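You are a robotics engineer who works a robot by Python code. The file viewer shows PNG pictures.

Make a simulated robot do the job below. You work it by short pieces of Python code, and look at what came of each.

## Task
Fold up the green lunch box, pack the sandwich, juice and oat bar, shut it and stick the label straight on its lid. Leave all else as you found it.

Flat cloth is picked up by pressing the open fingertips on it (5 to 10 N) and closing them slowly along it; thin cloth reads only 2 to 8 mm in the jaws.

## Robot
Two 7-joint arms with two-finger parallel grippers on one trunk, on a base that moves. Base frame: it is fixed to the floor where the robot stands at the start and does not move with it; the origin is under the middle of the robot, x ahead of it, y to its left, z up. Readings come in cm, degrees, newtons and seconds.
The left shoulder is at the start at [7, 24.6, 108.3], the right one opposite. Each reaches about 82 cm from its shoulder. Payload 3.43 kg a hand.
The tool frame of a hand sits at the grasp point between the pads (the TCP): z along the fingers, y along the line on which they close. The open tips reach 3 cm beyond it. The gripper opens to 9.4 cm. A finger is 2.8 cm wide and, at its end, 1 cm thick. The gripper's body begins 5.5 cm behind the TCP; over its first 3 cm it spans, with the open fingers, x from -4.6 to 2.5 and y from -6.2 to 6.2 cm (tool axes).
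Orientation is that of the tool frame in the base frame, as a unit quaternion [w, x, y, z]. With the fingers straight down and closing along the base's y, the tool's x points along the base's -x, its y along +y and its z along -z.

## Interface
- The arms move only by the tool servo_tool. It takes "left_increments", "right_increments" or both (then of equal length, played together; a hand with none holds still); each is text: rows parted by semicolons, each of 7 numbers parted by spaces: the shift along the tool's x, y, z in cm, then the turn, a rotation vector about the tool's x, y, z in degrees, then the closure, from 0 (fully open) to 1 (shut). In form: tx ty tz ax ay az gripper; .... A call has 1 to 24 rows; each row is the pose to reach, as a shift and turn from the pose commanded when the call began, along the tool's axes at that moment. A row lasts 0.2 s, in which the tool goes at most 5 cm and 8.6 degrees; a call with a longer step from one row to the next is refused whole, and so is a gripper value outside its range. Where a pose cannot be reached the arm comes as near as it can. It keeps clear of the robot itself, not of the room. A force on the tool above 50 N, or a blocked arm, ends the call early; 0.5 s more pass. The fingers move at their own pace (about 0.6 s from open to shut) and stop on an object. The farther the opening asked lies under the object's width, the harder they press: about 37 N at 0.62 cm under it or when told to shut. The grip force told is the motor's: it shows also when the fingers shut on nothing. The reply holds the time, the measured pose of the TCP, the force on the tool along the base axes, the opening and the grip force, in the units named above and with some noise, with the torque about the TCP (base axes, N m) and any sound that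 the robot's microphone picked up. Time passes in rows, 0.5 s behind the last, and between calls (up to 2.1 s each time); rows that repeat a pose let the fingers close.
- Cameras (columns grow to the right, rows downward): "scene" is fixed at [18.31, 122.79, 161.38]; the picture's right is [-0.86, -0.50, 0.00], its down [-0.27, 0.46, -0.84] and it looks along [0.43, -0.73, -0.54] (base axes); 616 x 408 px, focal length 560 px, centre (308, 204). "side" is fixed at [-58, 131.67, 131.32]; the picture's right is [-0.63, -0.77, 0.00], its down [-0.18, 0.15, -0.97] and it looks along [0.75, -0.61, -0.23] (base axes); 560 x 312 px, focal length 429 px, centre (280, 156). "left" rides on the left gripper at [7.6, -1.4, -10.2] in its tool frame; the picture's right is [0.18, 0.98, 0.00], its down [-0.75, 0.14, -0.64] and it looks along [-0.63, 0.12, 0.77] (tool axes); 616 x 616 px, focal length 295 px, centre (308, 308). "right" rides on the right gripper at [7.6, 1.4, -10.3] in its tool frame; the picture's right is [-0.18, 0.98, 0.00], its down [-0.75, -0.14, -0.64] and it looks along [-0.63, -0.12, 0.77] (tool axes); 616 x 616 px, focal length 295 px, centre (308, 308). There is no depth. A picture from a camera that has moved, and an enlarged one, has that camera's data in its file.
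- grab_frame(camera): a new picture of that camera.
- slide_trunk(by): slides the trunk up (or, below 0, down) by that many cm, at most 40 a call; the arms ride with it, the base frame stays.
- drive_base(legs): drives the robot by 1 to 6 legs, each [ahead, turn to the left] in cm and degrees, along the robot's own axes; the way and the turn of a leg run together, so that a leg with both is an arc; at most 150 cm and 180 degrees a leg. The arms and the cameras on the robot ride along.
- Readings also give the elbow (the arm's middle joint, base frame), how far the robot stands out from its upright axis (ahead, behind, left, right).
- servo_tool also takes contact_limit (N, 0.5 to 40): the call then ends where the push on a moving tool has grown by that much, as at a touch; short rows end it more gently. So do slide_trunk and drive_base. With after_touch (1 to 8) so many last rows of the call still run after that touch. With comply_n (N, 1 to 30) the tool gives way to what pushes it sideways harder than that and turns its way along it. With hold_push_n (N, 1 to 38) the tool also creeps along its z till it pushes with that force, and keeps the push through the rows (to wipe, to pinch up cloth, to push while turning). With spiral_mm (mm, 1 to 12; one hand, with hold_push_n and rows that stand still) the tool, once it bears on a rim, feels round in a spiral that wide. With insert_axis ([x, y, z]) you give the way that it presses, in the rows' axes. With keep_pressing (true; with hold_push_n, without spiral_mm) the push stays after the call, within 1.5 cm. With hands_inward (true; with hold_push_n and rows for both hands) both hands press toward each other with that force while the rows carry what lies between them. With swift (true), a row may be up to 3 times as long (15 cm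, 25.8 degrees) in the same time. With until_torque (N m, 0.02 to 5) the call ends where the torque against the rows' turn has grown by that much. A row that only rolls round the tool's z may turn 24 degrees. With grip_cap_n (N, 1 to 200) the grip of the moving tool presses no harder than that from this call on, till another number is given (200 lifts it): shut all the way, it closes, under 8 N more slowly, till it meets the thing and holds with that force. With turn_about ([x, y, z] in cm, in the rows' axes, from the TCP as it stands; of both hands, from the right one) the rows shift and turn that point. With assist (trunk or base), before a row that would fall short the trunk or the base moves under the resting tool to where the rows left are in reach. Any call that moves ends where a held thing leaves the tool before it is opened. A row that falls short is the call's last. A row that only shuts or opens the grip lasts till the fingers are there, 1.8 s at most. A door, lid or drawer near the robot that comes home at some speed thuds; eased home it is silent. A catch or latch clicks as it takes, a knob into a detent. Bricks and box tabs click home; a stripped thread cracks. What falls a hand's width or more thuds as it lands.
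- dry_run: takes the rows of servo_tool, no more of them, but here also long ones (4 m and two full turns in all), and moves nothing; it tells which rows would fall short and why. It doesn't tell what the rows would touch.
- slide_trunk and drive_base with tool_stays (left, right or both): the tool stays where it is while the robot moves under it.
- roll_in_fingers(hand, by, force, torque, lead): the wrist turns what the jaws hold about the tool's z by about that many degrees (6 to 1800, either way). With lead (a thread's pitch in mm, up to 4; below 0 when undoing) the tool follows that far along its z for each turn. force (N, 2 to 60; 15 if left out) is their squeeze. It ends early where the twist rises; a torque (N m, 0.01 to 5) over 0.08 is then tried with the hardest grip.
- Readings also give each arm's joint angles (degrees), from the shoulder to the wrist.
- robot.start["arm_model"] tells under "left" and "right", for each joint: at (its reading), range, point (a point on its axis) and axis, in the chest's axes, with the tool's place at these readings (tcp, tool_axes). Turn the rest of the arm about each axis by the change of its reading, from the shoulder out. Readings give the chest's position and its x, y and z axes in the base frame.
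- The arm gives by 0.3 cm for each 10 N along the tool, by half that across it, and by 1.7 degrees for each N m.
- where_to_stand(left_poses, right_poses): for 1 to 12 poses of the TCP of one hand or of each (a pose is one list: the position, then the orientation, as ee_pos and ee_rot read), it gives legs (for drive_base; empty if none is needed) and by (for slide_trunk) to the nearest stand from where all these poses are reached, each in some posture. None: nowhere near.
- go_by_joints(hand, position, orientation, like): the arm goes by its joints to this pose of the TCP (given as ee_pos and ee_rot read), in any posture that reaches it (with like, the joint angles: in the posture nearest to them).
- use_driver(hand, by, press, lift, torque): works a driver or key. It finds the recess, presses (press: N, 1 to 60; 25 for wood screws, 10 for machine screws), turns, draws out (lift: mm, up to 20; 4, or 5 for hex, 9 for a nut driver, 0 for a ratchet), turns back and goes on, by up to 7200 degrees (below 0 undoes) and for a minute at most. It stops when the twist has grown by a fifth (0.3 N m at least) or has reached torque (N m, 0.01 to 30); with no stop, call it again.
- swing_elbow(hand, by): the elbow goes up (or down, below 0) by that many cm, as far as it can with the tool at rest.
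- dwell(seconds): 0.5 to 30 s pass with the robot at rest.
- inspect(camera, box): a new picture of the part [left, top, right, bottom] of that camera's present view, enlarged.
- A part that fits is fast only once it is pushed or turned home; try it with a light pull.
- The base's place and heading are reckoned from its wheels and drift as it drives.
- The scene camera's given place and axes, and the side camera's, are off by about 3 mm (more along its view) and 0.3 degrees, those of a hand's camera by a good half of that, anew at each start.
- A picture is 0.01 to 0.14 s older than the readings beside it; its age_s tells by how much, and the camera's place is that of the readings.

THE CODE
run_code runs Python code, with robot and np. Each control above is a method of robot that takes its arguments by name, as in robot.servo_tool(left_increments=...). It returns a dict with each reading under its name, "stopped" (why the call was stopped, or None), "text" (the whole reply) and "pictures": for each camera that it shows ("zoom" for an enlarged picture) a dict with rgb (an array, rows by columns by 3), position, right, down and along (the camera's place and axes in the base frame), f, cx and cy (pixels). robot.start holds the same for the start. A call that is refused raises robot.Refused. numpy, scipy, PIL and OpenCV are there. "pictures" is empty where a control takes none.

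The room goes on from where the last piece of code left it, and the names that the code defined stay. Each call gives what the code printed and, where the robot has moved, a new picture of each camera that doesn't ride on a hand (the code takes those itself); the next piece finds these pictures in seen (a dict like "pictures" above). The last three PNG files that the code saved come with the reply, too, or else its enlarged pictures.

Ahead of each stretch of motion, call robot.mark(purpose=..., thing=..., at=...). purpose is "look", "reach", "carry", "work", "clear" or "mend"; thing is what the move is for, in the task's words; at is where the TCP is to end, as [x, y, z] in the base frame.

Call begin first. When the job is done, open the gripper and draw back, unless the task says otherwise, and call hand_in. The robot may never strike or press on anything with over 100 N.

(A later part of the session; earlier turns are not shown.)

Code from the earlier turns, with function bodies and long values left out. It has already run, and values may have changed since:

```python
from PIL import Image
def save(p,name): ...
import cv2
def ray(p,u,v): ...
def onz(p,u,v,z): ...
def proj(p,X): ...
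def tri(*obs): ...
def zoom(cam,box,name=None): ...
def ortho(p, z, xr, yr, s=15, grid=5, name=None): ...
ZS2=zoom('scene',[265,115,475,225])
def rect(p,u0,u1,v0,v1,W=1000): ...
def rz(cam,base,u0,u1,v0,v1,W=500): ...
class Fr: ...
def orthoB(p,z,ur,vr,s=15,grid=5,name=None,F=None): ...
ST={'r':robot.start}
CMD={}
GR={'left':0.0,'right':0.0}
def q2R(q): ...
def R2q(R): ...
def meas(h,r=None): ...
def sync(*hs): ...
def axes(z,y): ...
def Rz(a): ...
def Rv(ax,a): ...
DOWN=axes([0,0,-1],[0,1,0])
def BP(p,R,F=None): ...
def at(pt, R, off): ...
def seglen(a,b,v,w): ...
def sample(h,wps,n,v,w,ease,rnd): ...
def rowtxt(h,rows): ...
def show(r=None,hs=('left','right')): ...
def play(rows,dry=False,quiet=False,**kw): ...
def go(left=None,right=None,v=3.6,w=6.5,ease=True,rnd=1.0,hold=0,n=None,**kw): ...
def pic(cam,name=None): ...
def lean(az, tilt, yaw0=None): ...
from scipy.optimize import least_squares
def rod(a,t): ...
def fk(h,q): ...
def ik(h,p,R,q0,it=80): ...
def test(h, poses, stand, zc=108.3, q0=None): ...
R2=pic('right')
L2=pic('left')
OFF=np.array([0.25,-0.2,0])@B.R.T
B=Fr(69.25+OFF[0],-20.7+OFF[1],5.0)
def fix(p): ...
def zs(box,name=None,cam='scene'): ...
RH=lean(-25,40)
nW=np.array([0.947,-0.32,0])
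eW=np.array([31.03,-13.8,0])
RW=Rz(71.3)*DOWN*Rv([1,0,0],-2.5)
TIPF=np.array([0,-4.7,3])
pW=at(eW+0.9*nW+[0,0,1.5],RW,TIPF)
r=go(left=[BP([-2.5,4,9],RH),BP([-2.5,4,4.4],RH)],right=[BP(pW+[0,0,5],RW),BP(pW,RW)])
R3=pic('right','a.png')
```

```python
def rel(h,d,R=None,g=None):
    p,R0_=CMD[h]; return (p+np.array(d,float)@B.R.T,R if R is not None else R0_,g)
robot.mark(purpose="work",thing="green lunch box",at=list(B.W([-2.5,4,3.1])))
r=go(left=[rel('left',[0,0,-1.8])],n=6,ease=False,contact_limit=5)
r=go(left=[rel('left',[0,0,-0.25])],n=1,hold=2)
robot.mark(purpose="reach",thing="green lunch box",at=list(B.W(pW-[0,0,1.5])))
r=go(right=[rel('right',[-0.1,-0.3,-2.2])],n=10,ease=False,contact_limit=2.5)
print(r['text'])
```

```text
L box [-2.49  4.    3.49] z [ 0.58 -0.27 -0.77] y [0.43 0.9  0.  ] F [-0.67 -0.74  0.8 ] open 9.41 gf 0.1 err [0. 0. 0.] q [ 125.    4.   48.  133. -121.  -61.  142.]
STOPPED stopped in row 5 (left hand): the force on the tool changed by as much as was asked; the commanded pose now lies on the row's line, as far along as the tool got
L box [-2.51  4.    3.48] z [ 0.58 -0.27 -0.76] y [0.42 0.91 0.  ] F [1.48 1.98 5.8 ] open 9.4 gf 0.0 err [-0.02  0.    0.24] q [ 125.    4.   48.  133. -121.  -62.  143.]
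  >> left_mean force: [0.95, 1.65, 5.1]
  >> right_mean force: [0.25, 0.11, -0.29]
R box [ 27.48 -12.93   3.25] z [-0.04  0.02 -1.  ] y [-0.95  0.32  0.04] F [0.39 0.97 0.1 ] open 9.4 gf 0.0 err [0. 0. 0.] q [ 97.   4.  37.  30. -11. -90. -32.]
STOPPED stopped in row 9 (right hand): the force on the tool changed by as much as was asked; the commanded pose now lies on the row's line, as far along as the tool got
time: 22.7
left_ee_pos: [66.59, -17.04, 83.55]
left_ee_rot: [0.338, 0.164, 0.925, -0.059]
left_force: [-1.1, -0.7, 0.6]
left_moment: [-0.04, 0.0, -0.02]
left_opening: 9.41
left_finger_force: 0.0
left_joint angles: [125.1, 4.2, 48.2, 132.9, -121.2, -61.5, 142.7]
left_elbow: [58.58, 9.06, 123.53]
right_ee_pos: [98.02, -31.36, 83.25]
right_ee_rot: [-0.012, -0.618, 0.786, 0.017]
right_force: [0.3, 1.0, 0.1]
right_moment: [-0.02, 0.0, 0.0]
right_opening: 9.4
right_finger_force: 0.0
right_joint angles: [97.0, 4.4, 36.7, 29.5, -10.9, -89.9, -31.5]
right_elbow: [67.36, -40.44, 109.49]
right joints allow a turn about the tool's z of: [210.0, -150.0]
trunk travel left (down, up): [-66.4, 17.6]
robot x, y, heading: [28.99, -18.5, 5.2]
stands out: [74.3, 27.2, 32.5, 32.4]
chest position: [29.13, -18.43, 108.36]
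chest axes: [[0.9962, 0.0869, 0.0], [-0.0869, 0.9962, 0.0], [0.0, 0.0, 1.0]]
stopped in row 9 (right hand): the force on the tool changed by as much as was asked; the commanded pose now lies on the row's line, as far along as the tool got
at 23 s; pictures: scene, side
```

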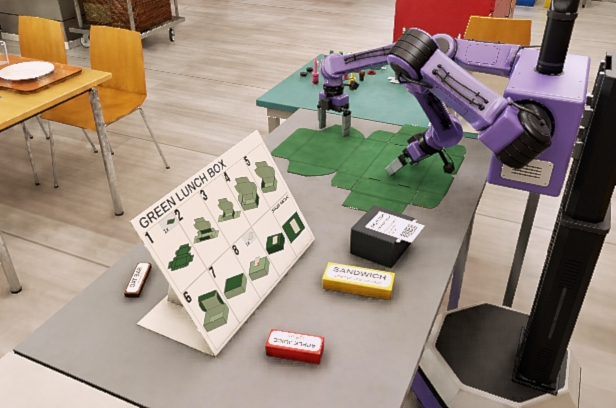

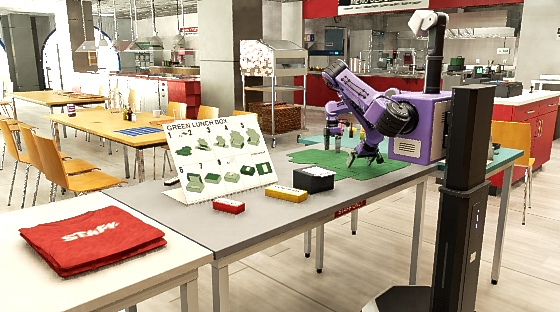

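```python
def still(h,n=3,g=None): return [(CMD[h][0],CMD[h][1],GR[h] if g is None else g)]*n
def axis_in_tool(h,d): return [float(x) for x in CMD[h][1].inv().apply(np.array(d,float)@B.R.T)]
sync('left')
robot.mark(purpose="work",thing="green lunch box",at=list(B.W([-2.5,4,3.4])))
try:
    r=play({'left':still('left',5)},hold_push_n=14,keep_pressing=True,insert_axis=axis_in_tool('left',[0,0,-1])); print(r['text'])
except robot.Refused as e: print('refused',e)
```

```text
L box [-2.58  4.09  3.51] z [ 0.59 -0.28 -0.76] y [ 0.43  0.91 -0.  ] F [ 0.65  1.65 13.8 ] open 9.41 gf 0.1 err [0. 0. 0.] q [ 125.    4.   48.  133. -122.  -62.  144.]
  >> left_mean force: [-0.1, 1.19, 11.67]
  >> right_mean force: [-0.07, 0.01, -0.18]
time: 23.9
left_ee_pos: [66.59, -17.03, 83.51]
left_ee_rot: [0.343, 0.164, 0.923, -0.061]
left_force: [0.5, 1.7, 13.8]
left_mean force: [-0.1, 1.19, 11.67]
left_still pressing with: 14
left_moment: [-0.04, -0.09, 0.07]
left_opening: 9.41
left_finger_force: 0.1
left_joint angles: [124.7, 4.1, 48.1, 132.9, -122.0, -62.2, 143.5]
left_elbow: [58.9, 8.78, 123.3]
right_ee_pos: [97.93, -31.25, 83.24]
right_ee_rot: [-0.012, -0.618, 0.786, 0.017]
right_force: [0.3, 0.2, -0.4]
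right_mean force: [-0.07, 0.01, -0.18]
right_moment: [-0.01, 0.0, -0.02]
right_opening: 9.4
right_finger_force: 0.1
right_joint angles: [96.8, 4.4, 36.7, 29.4, -10.8, -90.0, -31.6]
right_elbow: [67.36, -40.44, 109.49]
left joints allow a turn about the tool's z of: [70.0, -120.0]
trunk travel left (down, up): [-66.4, 17.6]
robot x, y, heading: [29.0, -18.5, 5.2]
stands out: [74.3, 27.2, 32.5, 32.3]
chest position: [29.0, -18.4, 108.31]
chest axes: [[0.9962, 0.0871, 0.001], [-0.0871, 0.9962, -0.0003], [-0.001, 0.0002, 1.0]]
at 24 s; pictures: scene, side
```

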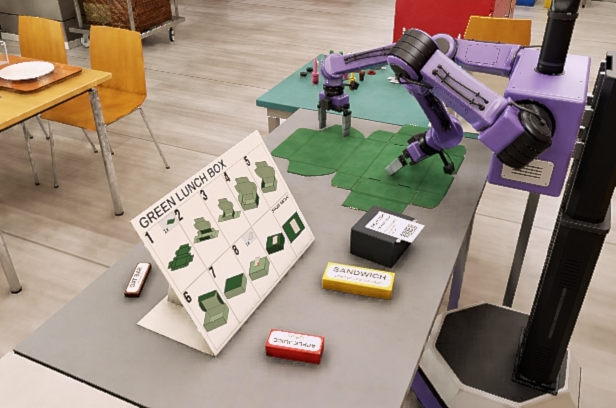

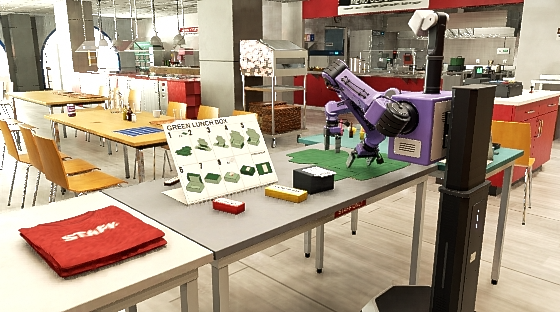

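```python
sync('right')
robot.mark(purpose="reach",thing="green lunch box",at=list(rel('right',-0.9*nW)[0]))
r=go(right=[rel('right',-0.65*nW)],n=2,ease=False,hold=6,hold_push_n=4,insert_axis=axis_in_tool('right',-nW)); show()
p,R=meas('right'); print('pad edge',B.B(p+R.apply(TIPF)))
Z=zoom('right',[150,200,290,340],'a.png'); zs([300,105,360,145],'b.png');
```

```text
R box [ 26.65 -12.51   3.19] z [-0.03  0.02 -1.  ] y [-0.95  0.32  0.04] F [ 4.33 -0.98 -0.1 ] open 9.4 gf 0.1 err [0. 0. 0.] q [101.   7.  36.  39. -13. -85. -30.]
  >> left_mean force: [-0.38, 1.69, 13.87]
  >> right_mean force: [2.25, 0.05, -0.55]
L box [-2.58  4.09  3.51] z [ 0.59 -0.28 -0.76] y [ 0.43  0.91 -0.  ] F [-0.64  1.86 13.6 ] open 9.41 gf 0.0 err [0. 0. 0.] q [ 125.    4.   48.  133. -122.  -62.  143.]
R box [ 26.65 -12.51   3.19] z [-0.03  0.02 -1.  ] y [-0.95  0.32  0.04] F [ 4.33 -0.98 -0.1 ] open 9.4 gf 0.1 err [0. 0. 0.] q [101.   7.  36.  39. -13. -85. -30.]
  >> left_mean force: [-0.38, 1.69, 13.87]
  >> right_mean force: [2.25, 0.05, -0.55]
pad edge [ 31.   -13.97   0.02]
at 26 s; pictures: scene, side, a.png, b.png
```

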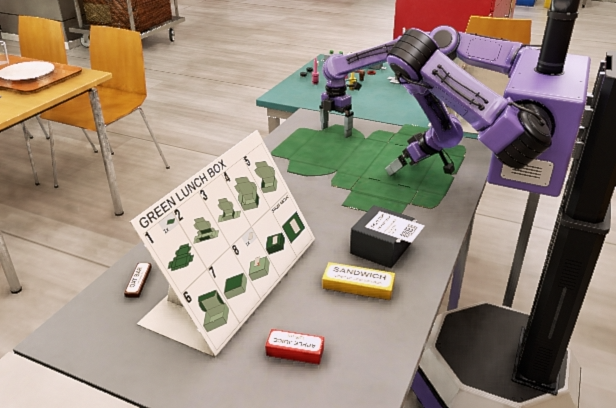

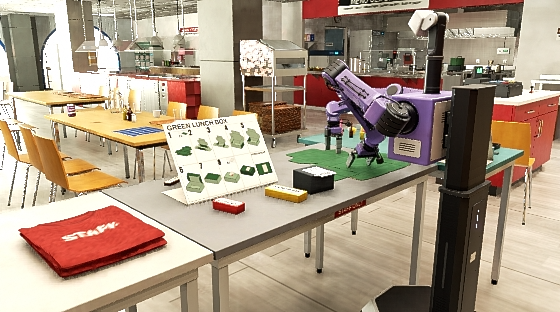

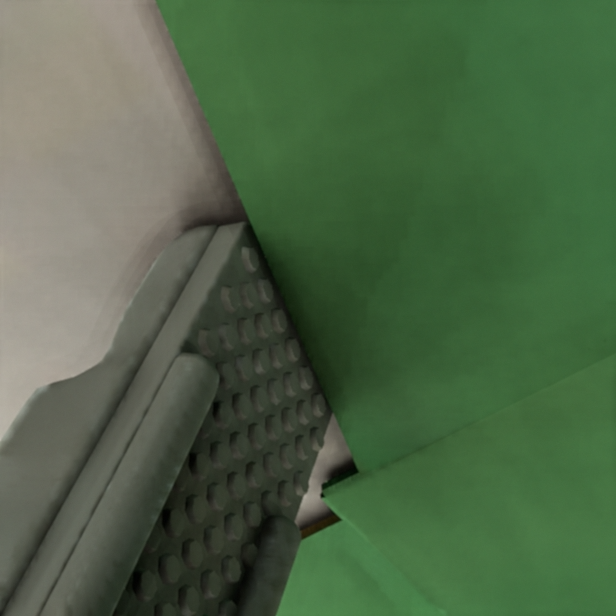

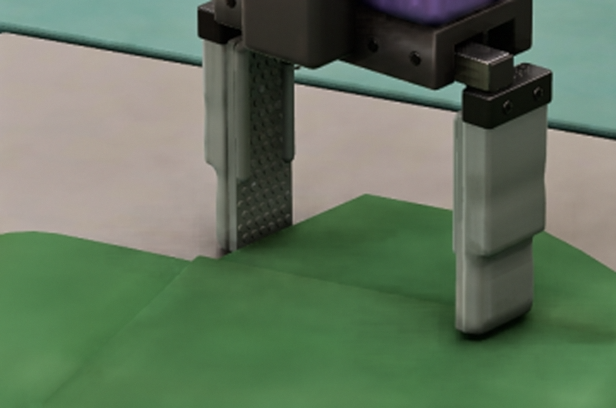

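```python
HR=np.array([8.4,0,0.1])
def rot_rear(p,th): return HR+Rv([0,-1,0],th).apply(np.array(p,float)-HR)
c0=B.B(CMD['right'][0]+CMD['right'][1].apply(TIPF)); Rb0=Rz(-B.a)*CMD['right'][1]
e0=Rb0.apply([1,0,0])
def wingR(th):
    e=Rv([0,-1,0],th).apply(e0); z=Rb0.apply([0,0,1]); z=z-e*(z@e); z/=np.linalg.norm(z)
    return axes(z,np.cross(z,e))
def wingpose(th,dr=0):
    R=wingR(th); return at(rot_rear(c0+[dr,0,0],th),R,TIPF),R
robot.mark(purpose="work",thing="green lunch box",at=list(B.W(wingpose(15)[0])))
rows=[(*BP(*wingpose(t)),0.0) for t in [0.5,1.5,3,5,7,9,11,13,15,15,15]]
r=play({'right':rows},hold_push_n=4,insert_axis=axis_in_tool('right',-nW))
p,R=meas('right'); print('pad edge',B.B(p+R.apply(TIPF)),rot_rear(c0,15))
Z=zoom('right',[150,200,290,340],'a.png'); zs([260,80,420,190],'b.png');
```

```text
R box [ 25.58 -12.89   9.13] z [-0.02  0.1  -1.  ] y [-0.95  0.31  0.04] F [-0.42  0.94  0.5 ] open 9.4 gf 0.1 err [0. 0. 0.] q [111.  13.  37.  50. -11. -84. -31.]
  >> left_mean force: [-0.1, 1.46, 13.29]
  >> right_mean force: [-0.34, 0.2, -0.19]
pad edge [ 30.   -14.05   5.94] [ 30.25 -13.97   5.87]
at 28 s; pictures: scene, side, a.png, b.png
```

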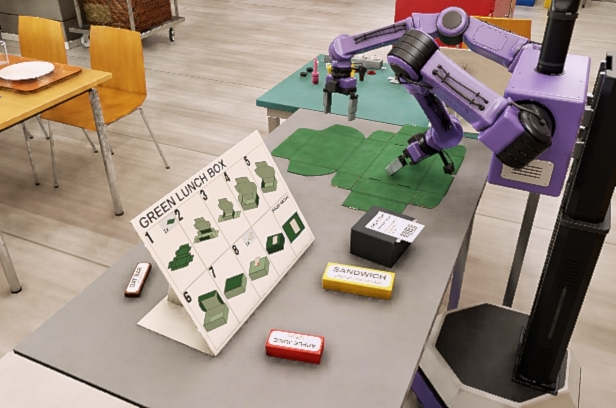

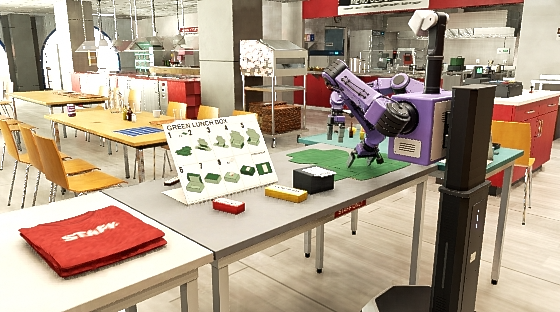

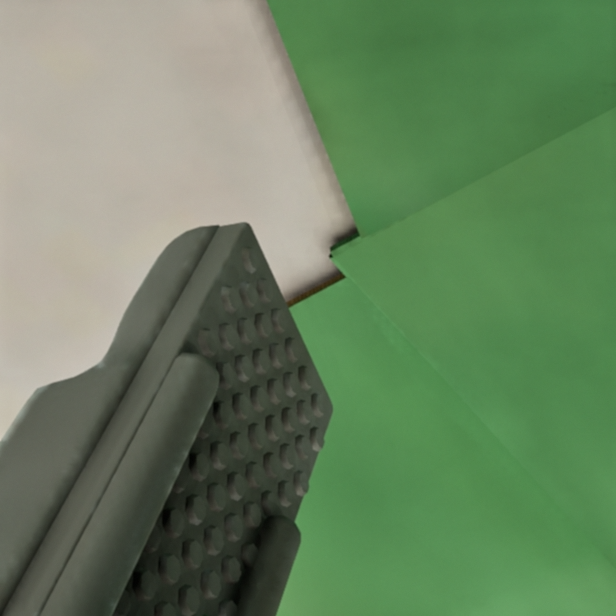

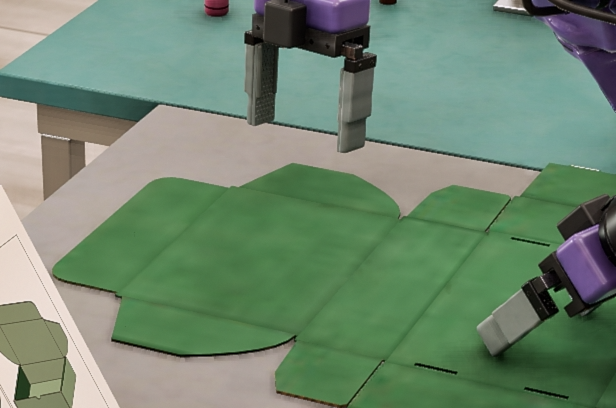

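```python
print(ST['r']['text'])
ZS3=zoom('scene',[265,115,475,225])
a=np.asarray(ZS2['rgb']).astype(float); b=np.asarray(ZS3['rgb']).astype(float)
Image.fromarray(np.clip(128+(b-a)*2,0,255).astype(np.uint8)).resize((1232,816)).save('a.png')
zs([265,140,325,180],'b.png');
zs([280,140,350,175],'c.png',cam='side');
```

```text
time: 28.4
left_ee_pos: [66.57, -17.04, 83.51]
left_ee_rot: [0.342, 0.165, 0.923, -0.062]
left_force: [0.4, 0.9, 12.9]
left_mean force: [-0.1, 1.46, 13.29]
left_still pressing with: 14
left_moment: [-0.05, -0.05, 0.0]
left_opening: 9.41
left_finger_force: 0.1
left_joint angles: [124.8, 4.2, 48.1, 132.9, -122.0, -62.1, 143.3]
left_elbow: [58.9, 8.78, 123.3]
right_ee_pos: [96.12, -31.49, 89.13]
right_ee_rot: [0.02, -0.622, 0.782, 0.044]
right_force: [-0.5, 0.9, 0.5]
right_mean force: [-0.34, 0.2, -0.19]
right_moment: [-0.01, 0.01, 0.01]
right_opening: 9.4
right_finger_force: 0.1
right_joint angles: [110.7, 12.6, 36.9, 49.7, -10.8, -84.2, -30.8]
right_elbow: [66.24, -44.59, 116.26]
right joints allow a turn about the tool's z of: [220.0, -160.0]
trunk travel left (down, up): [-66.4, 17.6]
robot x, y, heading: [29.0, -18.5, 5.2]
stands out: [72.1, 27.2, 32.5, 36.7]
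chest position: [28.99, -18.4, 108.31]
chest axes: [[0.9962, 0.087, 0.0009], [-0.087, 0.9962, -0.0003], [-0.001, 0.0002, 1.0]]
at 28 s; pictures: a.png, b.png, c.png
```

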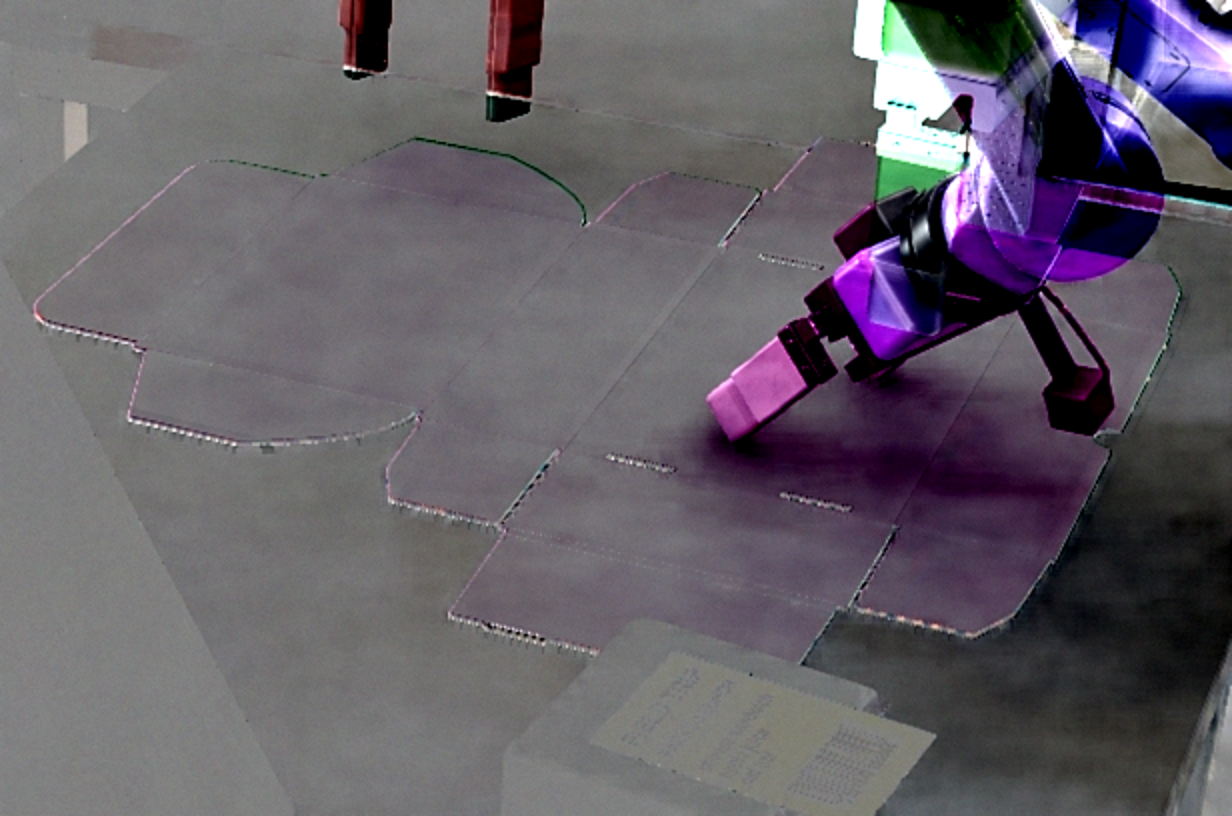

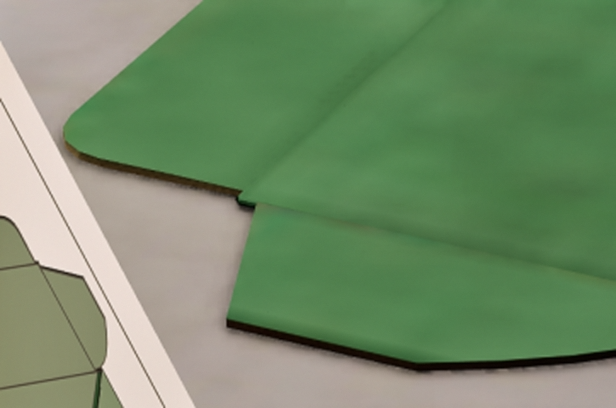

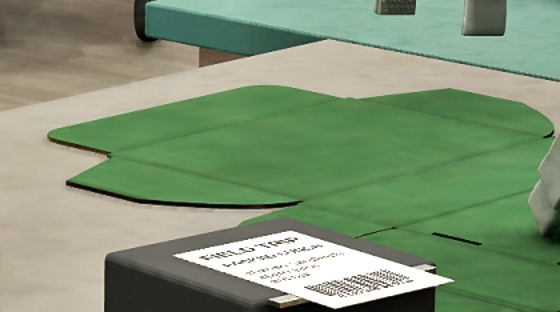

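```python
sync('right')
robot.mark(purpose="mend",thing="green lunch box",at=list(B.W(at(c0,RW,TIPF))))
p1=at(np.array([c0[0],c0[1],0])+0.45*nW,RW,TIPF)
r=go(right=[BP(p1+[0.2,0,2.0],RW),BP(p1+[0,0,0.35],RW)],v=2.5)
r=go(right=[rel('right',[0,0,-0.7])],n=5,ease=False,contact_limit=2.5)
r=go(right=[rel('right',-0.45*nW+[0,0,-0.03])],n=2,ease=False,hold=5,hold_push_n=6,insert_axis=axis_in_tool('right',-nW))
p,R=meas('right'); print('pad edge',B.B(p+R.apply(TIPF)))
Z=zoom('right',[150,200,290,340],'a.png'); zs([305,115,340,140],'b.png');
```

```text
R box [ 27.13 -12.66   3.48] z [-0.04  0.02 -1.  ] y [-0.95  0.32  0.04] F [ 0.25  0.58 -0.1 ] open 9.4 gf 0.0 err [ 0.03 -0.01 -0.07] q [ 99.   5.  35.  33. -10. -88. -32.]
R box [ 27.26 -12.62   3.11] z [-0.03  0.01 -1.  ] y [-0.95  0.32  0.03] F [ 1.4  -0.02  1.7 ] open 9.4 gf 0.0 err [0. 0. 0.] q [ 99.   5.  35.  34. -11. -87. -32.]
STOPPED stopped in row 5 (right hand): the force on the tool changed by as much as was asked; the commanded pose now lies on the row's line, as far along as the tool got
R box [ 26.68 -12.45   3.26] z [-0.04  0.01 -1.  ] y [-0.95  0.32  0.04] F [ 2.89 -1.36  0.4 ] open 9.4 gf 0.1 err [0. 0. 0.] q [101.   6.  34.  38. -11. -85. -31.]
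  >> left_mean force: [0.11, 2.04, 13.46]
  >> right_mean force: [1.89, -0.37, 1.32]
pad edge [ 31.02 -13.89   0.07]
at 33 s; pictures: scene, side, a.png, b.png
```

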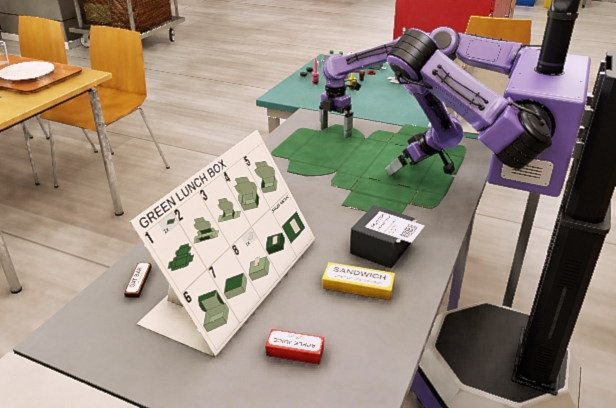

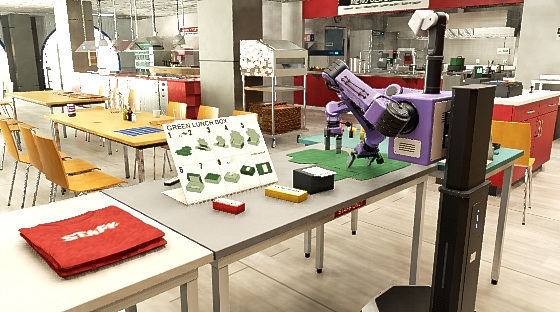

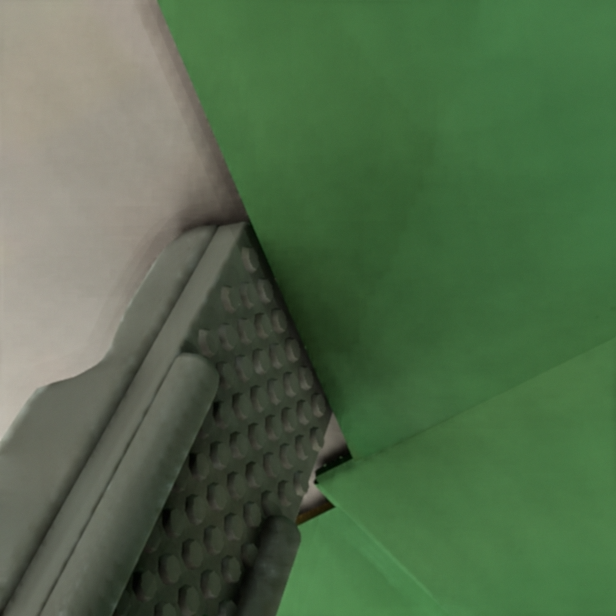

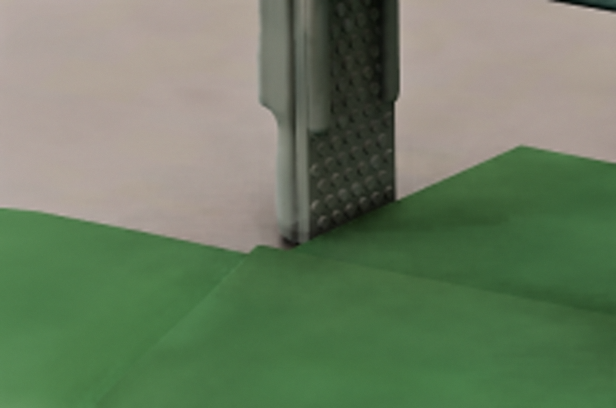

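```python
def mf(h,r=None):
    r=r or ST['r']; return np.array(r.get(h+'_mean force',r[h+'_force']))@B.R
robot.mark(purpose="work",thing="green lunch box",at=list(B.W(wingpose(6)[0])))
r=go(right=[rel('right',-0.09*nW)],n=1,hold=2)
pb0=B.B(CMD['right'][0]); Rb0=Rz(-B.a)*CMD['right'][1]
def rigid(th,dr=0): return rot_rear(pb0-dr*nW,th),Rv([0,-1,0],th)*Rb0
ims=[]
th=0
for t1 in (1.5,4):
    rows=[(*BP(*rigid(t)),0.0) for t in [(th+t1)/2,t1,t1,t1]]; th=t1
    r=play({'right':rows},quiet=True); F=mf('right'); print(t1,F,'z',B.B(meas('right')[0]))
    ims.append(np.hstack([zoom('right',[150,200,290,340])['rgb'][100:508],zs([270,105,370,171])['rgb']]))
    if F@nW<1.5: break
Image.fromarray(np.vstack(ims).astype(np.uint8)).save('a.png')
```

```text
R box [ 26.66 -12.41   3.26] z [-0.03  0.01 -1.  ] y [-0.95  0.32  0.04] F [ 5.07 -1.75  0.9 ] open 9.4 gf 0.1 err [0.07 0.   0.  ] q [101.   6.  34.  38. -11. -85. -31.]
  >> left_mean force: [-0.87, 2.23, 13.86]
  >> right_mean force: [4.77, -1.35, 0.3]
1.5 [ 5.11 -1.05 -0.9 ] z [ 26.45 -12.41   3.51]
4 [ 5.59 -1.56 -0.25] z [ 26.22 -12.47   4.3 ]
at 36 s; pictures: scene, side, a.png
```

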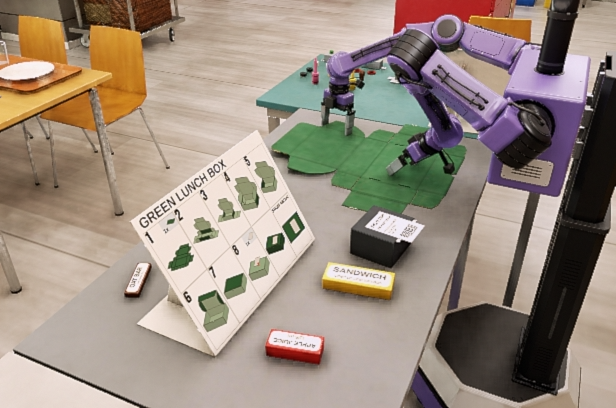

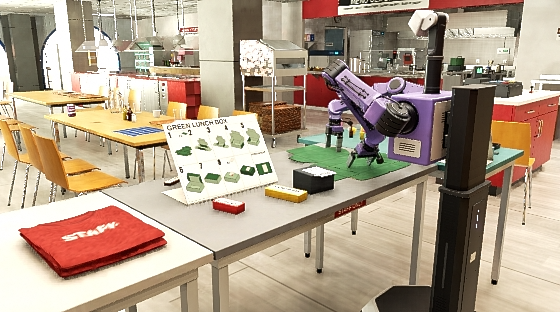

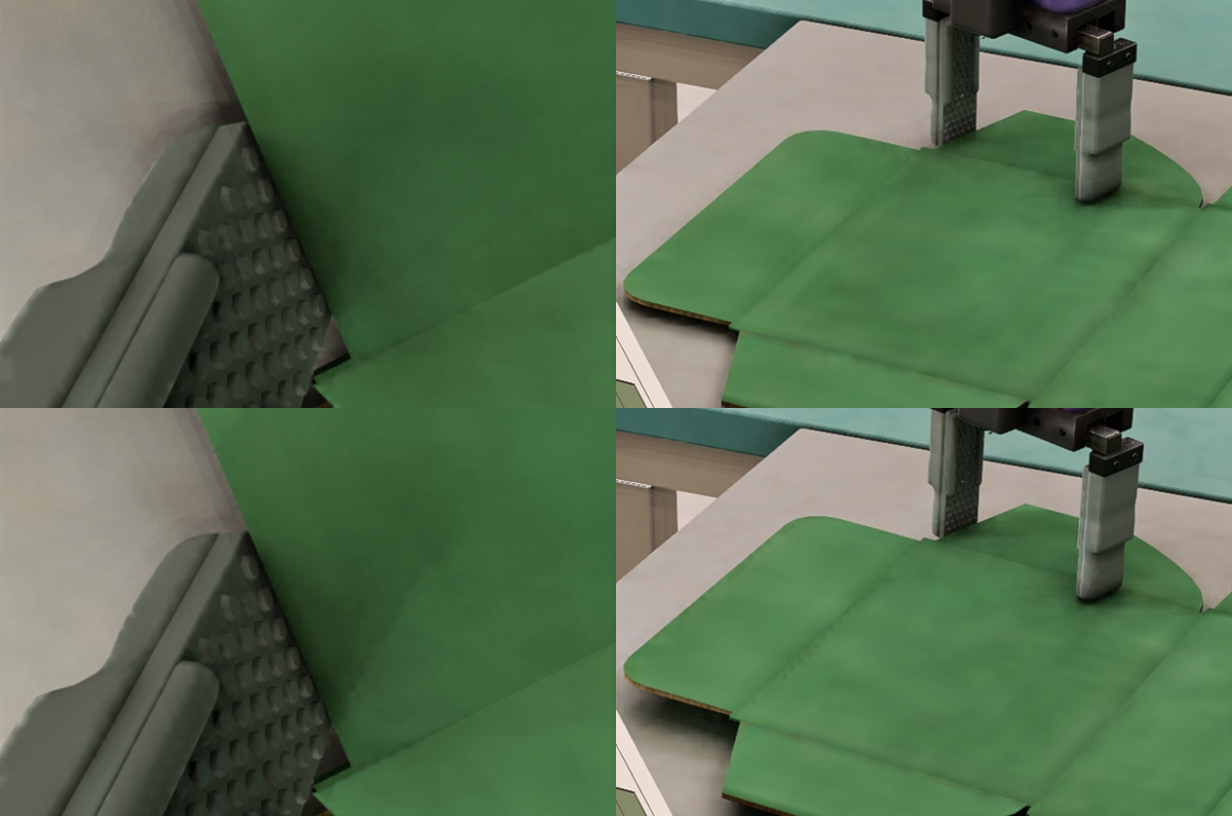

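```python
robot.mark(purpose="work",thing="green lunch box",at=list(B.W(rigid(28)[0])))
ims=[]; dr=0
for t1 in (11,19,28):
    rows=[(*BP(*rigid(t,dr)),0.0) for t in [*np.linspace(th,t1,5)[1:],t1,t1]]; th=t1
    r=play({'right':rows},quiet=True); F=Rv([0,-1,0],-th).apply(mf('right')); print(t1,F,'p',B.B(meas('right')[0]),'left',mf('left'))
    ims.append(np.hstack([zoom('right',[150,200,290,340])['rgb'][100:508],zs([260,70,420,176])['rgb']]))
    if F@nW<1.5: break
    dr+=np.clip((5.0-F@nW)/50,-0.06,0.06)
Image.fromarray(np.vstack(ims).astype(np.uint8)).save('a.png')
```

```text
11 [ 5.81 -3.2  -0.89] p [ 25.56 -12.5    6.38] left [-1.86  2.84 14.26]
19 [ 3.43 -2.07 -1.68] p [ 24.48 -12.36   8.87] left [-0.81  2.28 13.5 ]
28 [-0.14  0.03  0.1 ] p [ 22.79 -12.29  11.26] left [-1.19  1.19 14.64]
at 41 s; pictures: scene, side, a.png
```

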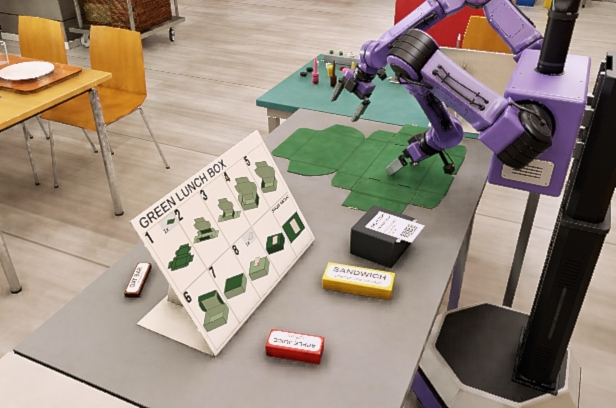

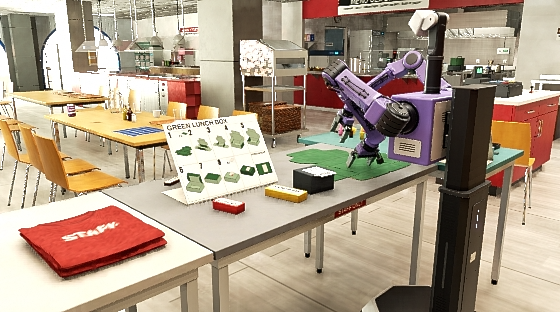

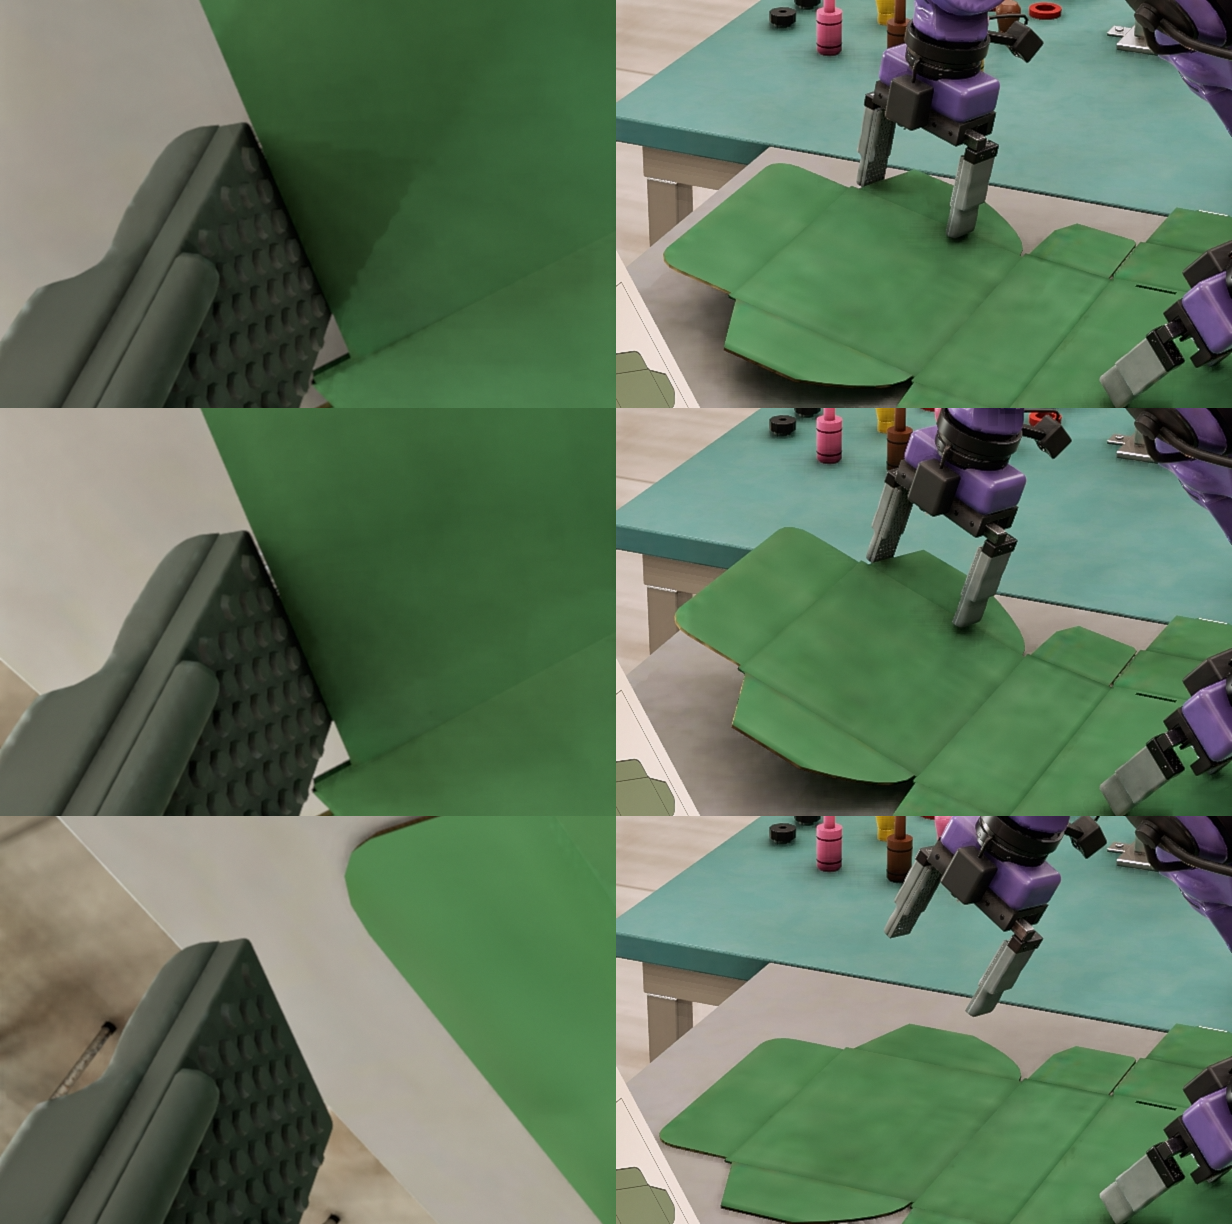

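```python
T=0.3; HZ=0.15
def mirror(P): return [(u,-v) for u,v in P]
ear_f=[(-8.65,12.55),(-8.65,20.2),(-8.95,20.5),(-14.4,20.5),(-15.6,18.0),(-15.95,12.55)]
ear_r=[(-u,v) for u,v in ear_f]
wing=[(16.3,11.75),(16.6,13.0),(17.5,14.4),(19.3,16.0),(21.3,17.4),(23.3,18.55),(29.35,18.55),(31.75,11.75)]
PAN={ # name: parent, hinge point(u,v), axis, outline
'base':(None,None,None,[(-8.4,-12.8),(-8.4,12.8),(8.4,12.8),(8.4,-12.8)]),
'front':('base',(-8.4,0),(0,1,0),[(-8.4,-12.55),(-8.4,12.55),(-16.15,12.55),(-16.15,-12.55)]),
'rear':('base',(8.4,0),(0,-1,0),[(8.4,-12.55),(8.4,12.55),(16.2,12.55),(16.2,-12.55)]),
'lid':('rear',(16.2,0),(0,-1,0),[(16.2,-11.75),(16.2,11.75),(32.5,11.75),(32.5,-11.75)]),
'tuck':('lid',(32.5,0),(0,-1,0),[(32.5,-11.3),(32.5,11.3),(38,11.3),(39.2,10.7),(39.7,9.5),(39.7,-9.5),(39.2,-10.7),(38,-11.3)]),
}
for s,k in((1,'L'),(-1,'R')):
    m=(lambda P:P) if s>0 else mirror
    PAN['ef'+k]=('front',(0,12.55*s),(s,0,0),m(ear_f)); PAN['er'+k]=('rear',(0,12.55*s),(s,0,0),m(ear_r))
    PAN['w'+k]=('lid',(0,11.75*s),(s,0,0),m(wing))
    PAN['s'+k]=('base',(0,12.8*s),(s,0,0),m([(-8.5,12.8),(8.5,12.8),(8.5,20.6),(-8.5,20.6)]))
    PAN['t'+k]=('s'+k,(0,20.6*s),(s,0,0),m([(-8.15,20.6),(8.15,20.6),(8.15,21.25),(-8.15,21.25)]))
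    PAN['i'+k]=('t'+k,(0,21.25*s),(s,0,0),m([(-8.15,21.25),(8.15,21.25),(7.85,28.8),(-7.85,28.8)]))
def pp(name,pts,A,z=T):
    P=np.atleast_2d(np.array(pts,float)); 
    if P.shape[1]==2: P=np.c_[P,np.full(len(P),z)]
    while PAN[name][0]:
        par,h,ax,_=PAN[name]; h=np.array([*h,HZ]); P=h+Rv(ax,A.get(name,0)).apply(P-h); name=par
    return P
def overlay(p,A,name=None,F=None,sc=1.5,only=None):
    F=F or B; im=cv2.resize(np.asarray(p['rgb']).astype(np.uint8),None,fx=sc,fy=sc,interpolation=cv2.INTER_CUBIC)
    for k in (only or PAN):
        W=F.W(pp(k,PAN[k][3],A))
        if ((W-p['position'])@np.array(p['along'])).min()<1: continue
        cv2.polylines(im,[np.round(proj(p,W)*sc*8).astype(np.int32)],True,(255,0,0),1,cv2.LINE_AA,3)
    if name: Image.fromarray(im).save(name)
    return im
def fitA(obs,keys,A0,F=None,pose=False):
    F=F or B
    def mk(x):
        A=dict(A0); A.update(zip(keys,x[:len(keys)])); G=Fr(F.x+x[-3],F.y+x[-2],F.a+x[-1]) if pose else F; return A,G
    def f(x):
        A,G=mk(x); return np.concatenate([proj(p,G.W(pp(k,[pt],A))[0])-np.array(uv) for p,k,pt,uv in obs])
    s=least_squares(f,[A0.get(k,0) for k in keys]+([0,0,0] if pose else [])); A,G=mk(s.x)
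    print({k:round(A[k],1) for k in keys},'res',np.round(s.fun,1), (round(G.x,2),round(G.y,2),round(G.a,2)) if pose else '')
    return (A,G) if pose else A
Zc=zs([260,70,420,176])
def ob(d): return [(Zc,k,pt,(uv[0]-616,uv[1]%408)) for k,pt,uv in d]
fitA(ob([('wL',(29.35,18.55),(724,348)),('lid',(32.5,11.75),(733,295)),('lid',(16.2,11.75),(912,377)),('lid',(16.2,-11.75),(1025,254)),('wR',(29.35,-18.55),(916,171)),('erR',(15.6,-18),(1080,224))]),['rear','lid','wL','wR'],{})
fitA(ob([('wL',(29.35,18.55),(734,723)),('lid',(32.5,11.75),(740,669)),('lid',(16.2,11.75),(915,777)),('lid',(16.2,-11.75),(1026,656)),('wR',(29.35,-18.55),(924,550)),('erR',(15.6,-18),(1080,627))]),['rear','lid','wL','wR'],{})
fitA(ob([('wL',(29.35,18.55),(722,1205)),('lid',(32.5,11.75),(724,1159)),('lid',(16.2,11.75),(912,1203)),('lid',(16.2,-11.75),(1021,1079)),('wR',(29.35,-18.55),(912,1024)),('erR',(15.6,-18),(1077,1047))]),['rear','lid','wL','wR'],{})
overlay(zs([265,115,475,225]),{},'a.png',sc=2);
zs([265,140,325,180],'b.png');
```

```text
{'rear': np.float64(10.5), 'lid': np.float64(0.8), 'wL': np.float64(-1.8), 'wR': np.float64(-1.6)} res [  0.9   0.2  -3.6  -0.7   3.7  -5.5  -2.6  -2.4  -2.1  -0.5 -26.4   1.9] 
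{'rear': np.float64(15.6), 'lid': np.float64(4.6), 'wL': np.float64(1.3), 'wR': np.float64(0.5)} res [  0.    0.   -1.4  -0.6   3.2  -4.8  -1.2  -3.3  -0.9  -0.4 -24.2   0.6] 
{'rear': np.float64(3.4), 'lid': np.float64(-4.4), 'wL': np.float64(-0.7), 'wR': np.float64(-1.1)} res [ -0.3   0.    1.2  -0.    1.6  -5.1  -0.9  -1.6  -3.   -0.  -25.4   3.8]
at 41 s; pictures: a.png, b.png
```

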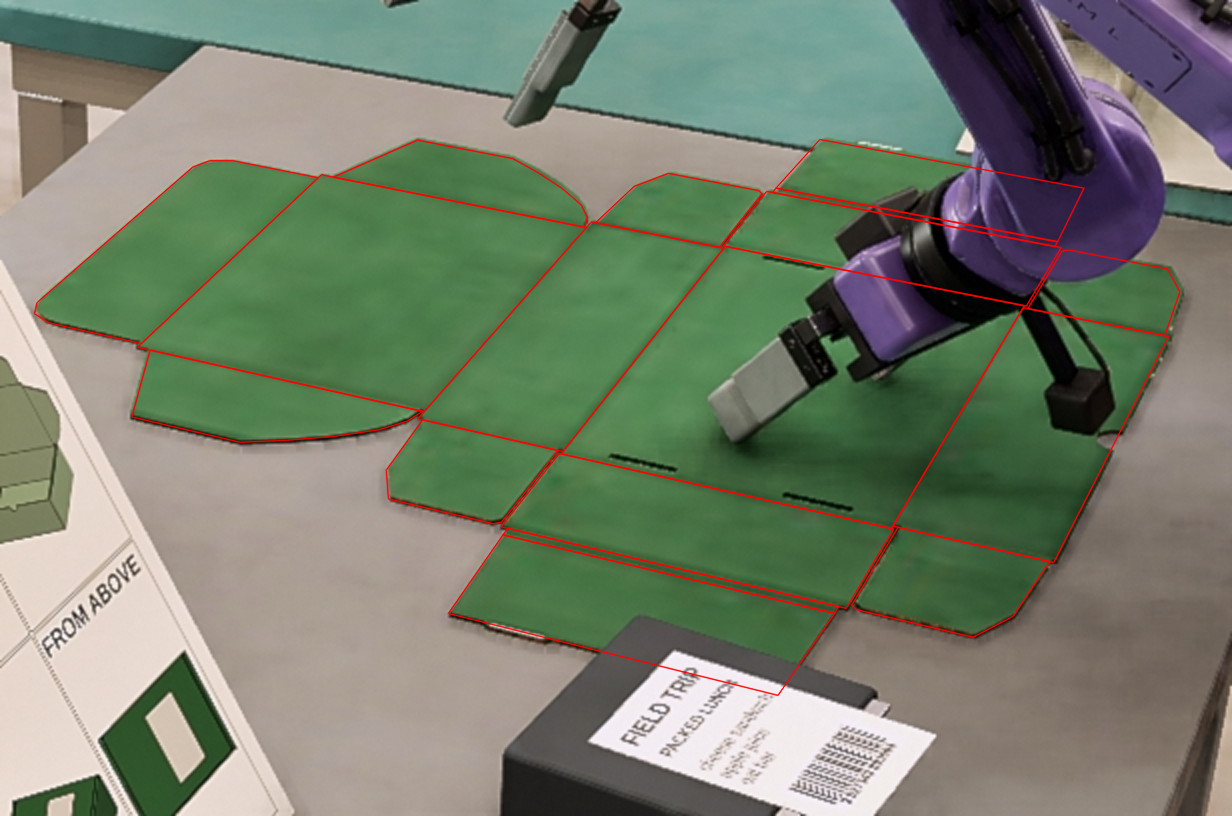

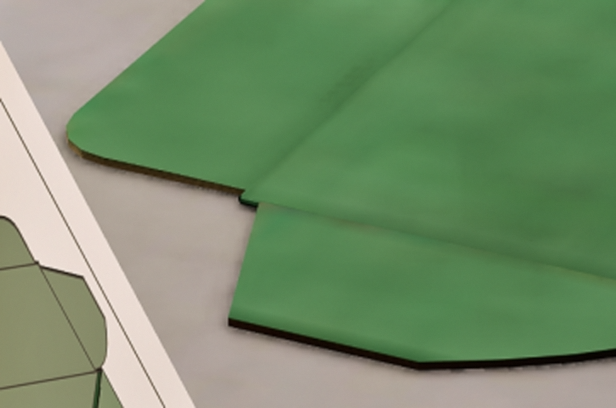

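```python
sync('right')
robot.mark(purpose="mend",thing="green lunch box",at=list(B.W(at(c0,RW,TIPF))))
sync('left'); r=play({'left':still('left',3)},hold_push_n=20,keep_pressing=True,insert_axis=axis_in_tool('left',[0,0,-1]))
sync('right')
p1=at(np.array([c0[0],c0[1]-0.1,0])+0.3*nW,RW,TIPF)
r=go(right=[BP(p1+[0.2,0,2.5],RW),BP(p1+[0,0,0.4],RW)],v=2.5)
r=go(right=[rel('right',[0,0,-0.8])],n=6,ease=False,contact_limit=2.5)
r=play({'right':still('right',5,1.0)},grip_cap_n=4)
p,R=meas('right'); print('pad edge',B.B(p+R.apply([0,-r['right_opening']/2,3])))
Z=zoom('right',[150,200,290,340],'a.png');
```

```text
L box [-2.57  4.16  3.35] z [ 0.59 -0.28 -0.76] y [ 0.43  0.9  -0.  ] F [-0.83  1.98 20.3 ] open 9.41 gf 0.0 err [0. 0. 0.] q [ 125.    4.   48.  133. -122.  -62.  144.]
  >> left_mean force: [-1.76, 1.35, 16.99]
  >> right_mean force: [-0.25, 0.02, -0.2]
R box [ 26.95 -12.77   3.73] z [-0.04  0.01 -1.  ] y [-0.95  0.32  0.04] F [-0.38 -0.87  0.1 ] open 9.4 gf 0.1 err [-0.01 -0.07  0.13] q [100.   5.  33.  34.  -8. -88. -32.]
R box [ 26.81 -12.73   3.31] z [-0.04  0.01 -1.  ] y [-0.95  0.32  0.04] F [-0.46 -0.66  0.3 ] open 9.4 gf 0.1 err [0. 0. 0.] q [ 99.   5.  33.  34.  -9. -87. -32.]
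STOPPED stopped in row 6 (right hand): the force on the tool changed by as much as was asked; the commanded pose now lies on the row's line, as far along as the tool got
R box [ 27.24 -12.88   3.23] z [-0.04  0.01 -1.  ] y [-0.95  0.32  0.04] F [ 7.68 -2.88 -0.5 ] open 7.57 gf 4.0 err [ 0.43 -0.15 -0.08] q [ 99.   4.  33.  32.  -8. -88. -32.]
  >> left_mean force: [-4.56, 2.74, 19.94]
  >> right_mean force: [6.01, -1.64, 0.05]
pad edge [ 30.7  -14.07   0.08]
at 52 s; pictures: scene, side, a.png
```

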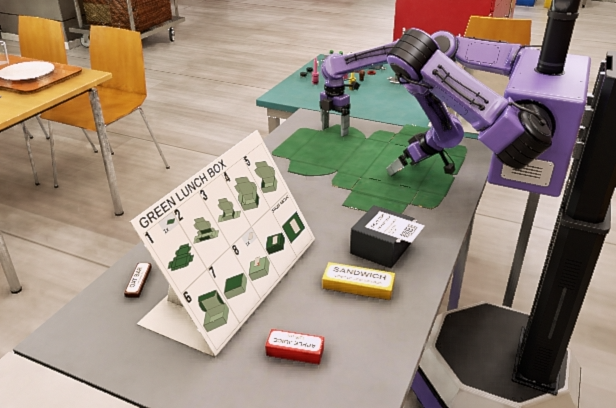

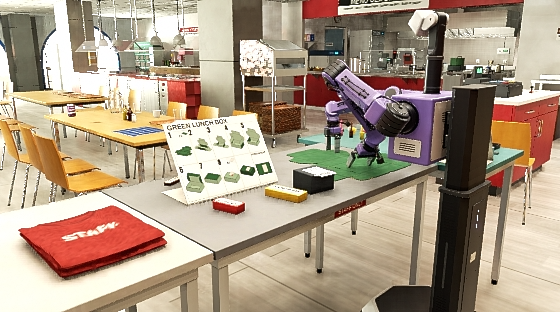

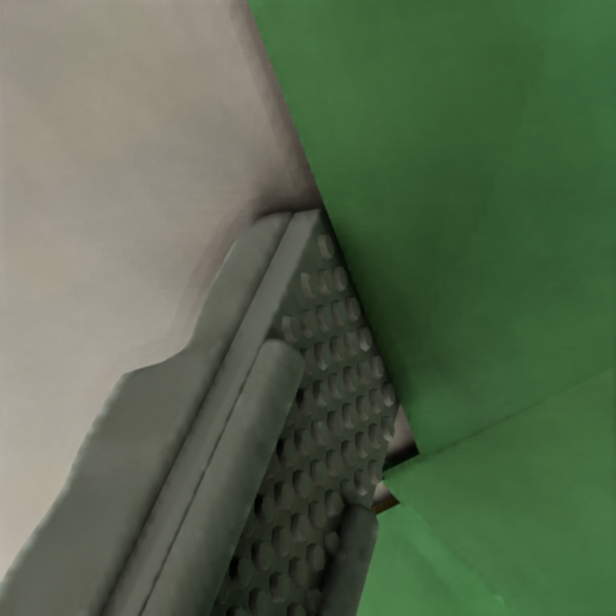

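```python
pb0=B.B(CMD['right'][0]); Rb0=Rz(-B.a)*CMD['right'][1]; th=0
robot.mark(purpose="work",thing="green lunch box",at=list(B.W(rigid(35)[0])))
ims=[]
for t1 in (18,35):
    rows=[(*BP(*rigid(t)),1.0) for t in [*(th+(t1-th)*np.array([0.06,0.18,0.35,0.55,0.75,0.9,1])),t1,t1]]; th=t1
    r=play({'right':rows},quiet=True); F=Rv([0,-1,0],-th).apply(mf('right')); print(t1,F,'p',B.B(meas('right')[0]),'left',mf('left'),r['right_opening'],r['stopped'])
    Zc=zs([260,60,440,179]); ims.append(np.hstack([zoom('right',[150,200,290,340])['rgb'][100:508],Zc['rgb']]))
    if F@nW<1.5 or r['stopped']: break
Image.fromarray(np.vstack(ims).astype(np.uint8)).save('a.png')
```

```text
18 [ 6.19 -2.99 -1.44] p [ 25.33 -12.91   8.74] left [-4.67  3.61 19.1 ] 7.56 None
35 [-0.23  0.03 -0.07] p [ 21.82 -12.74  13.35] left [-3.56  2.92 21.23] 5.28 None
at 59 s; pictures: scene, side, a.png
```

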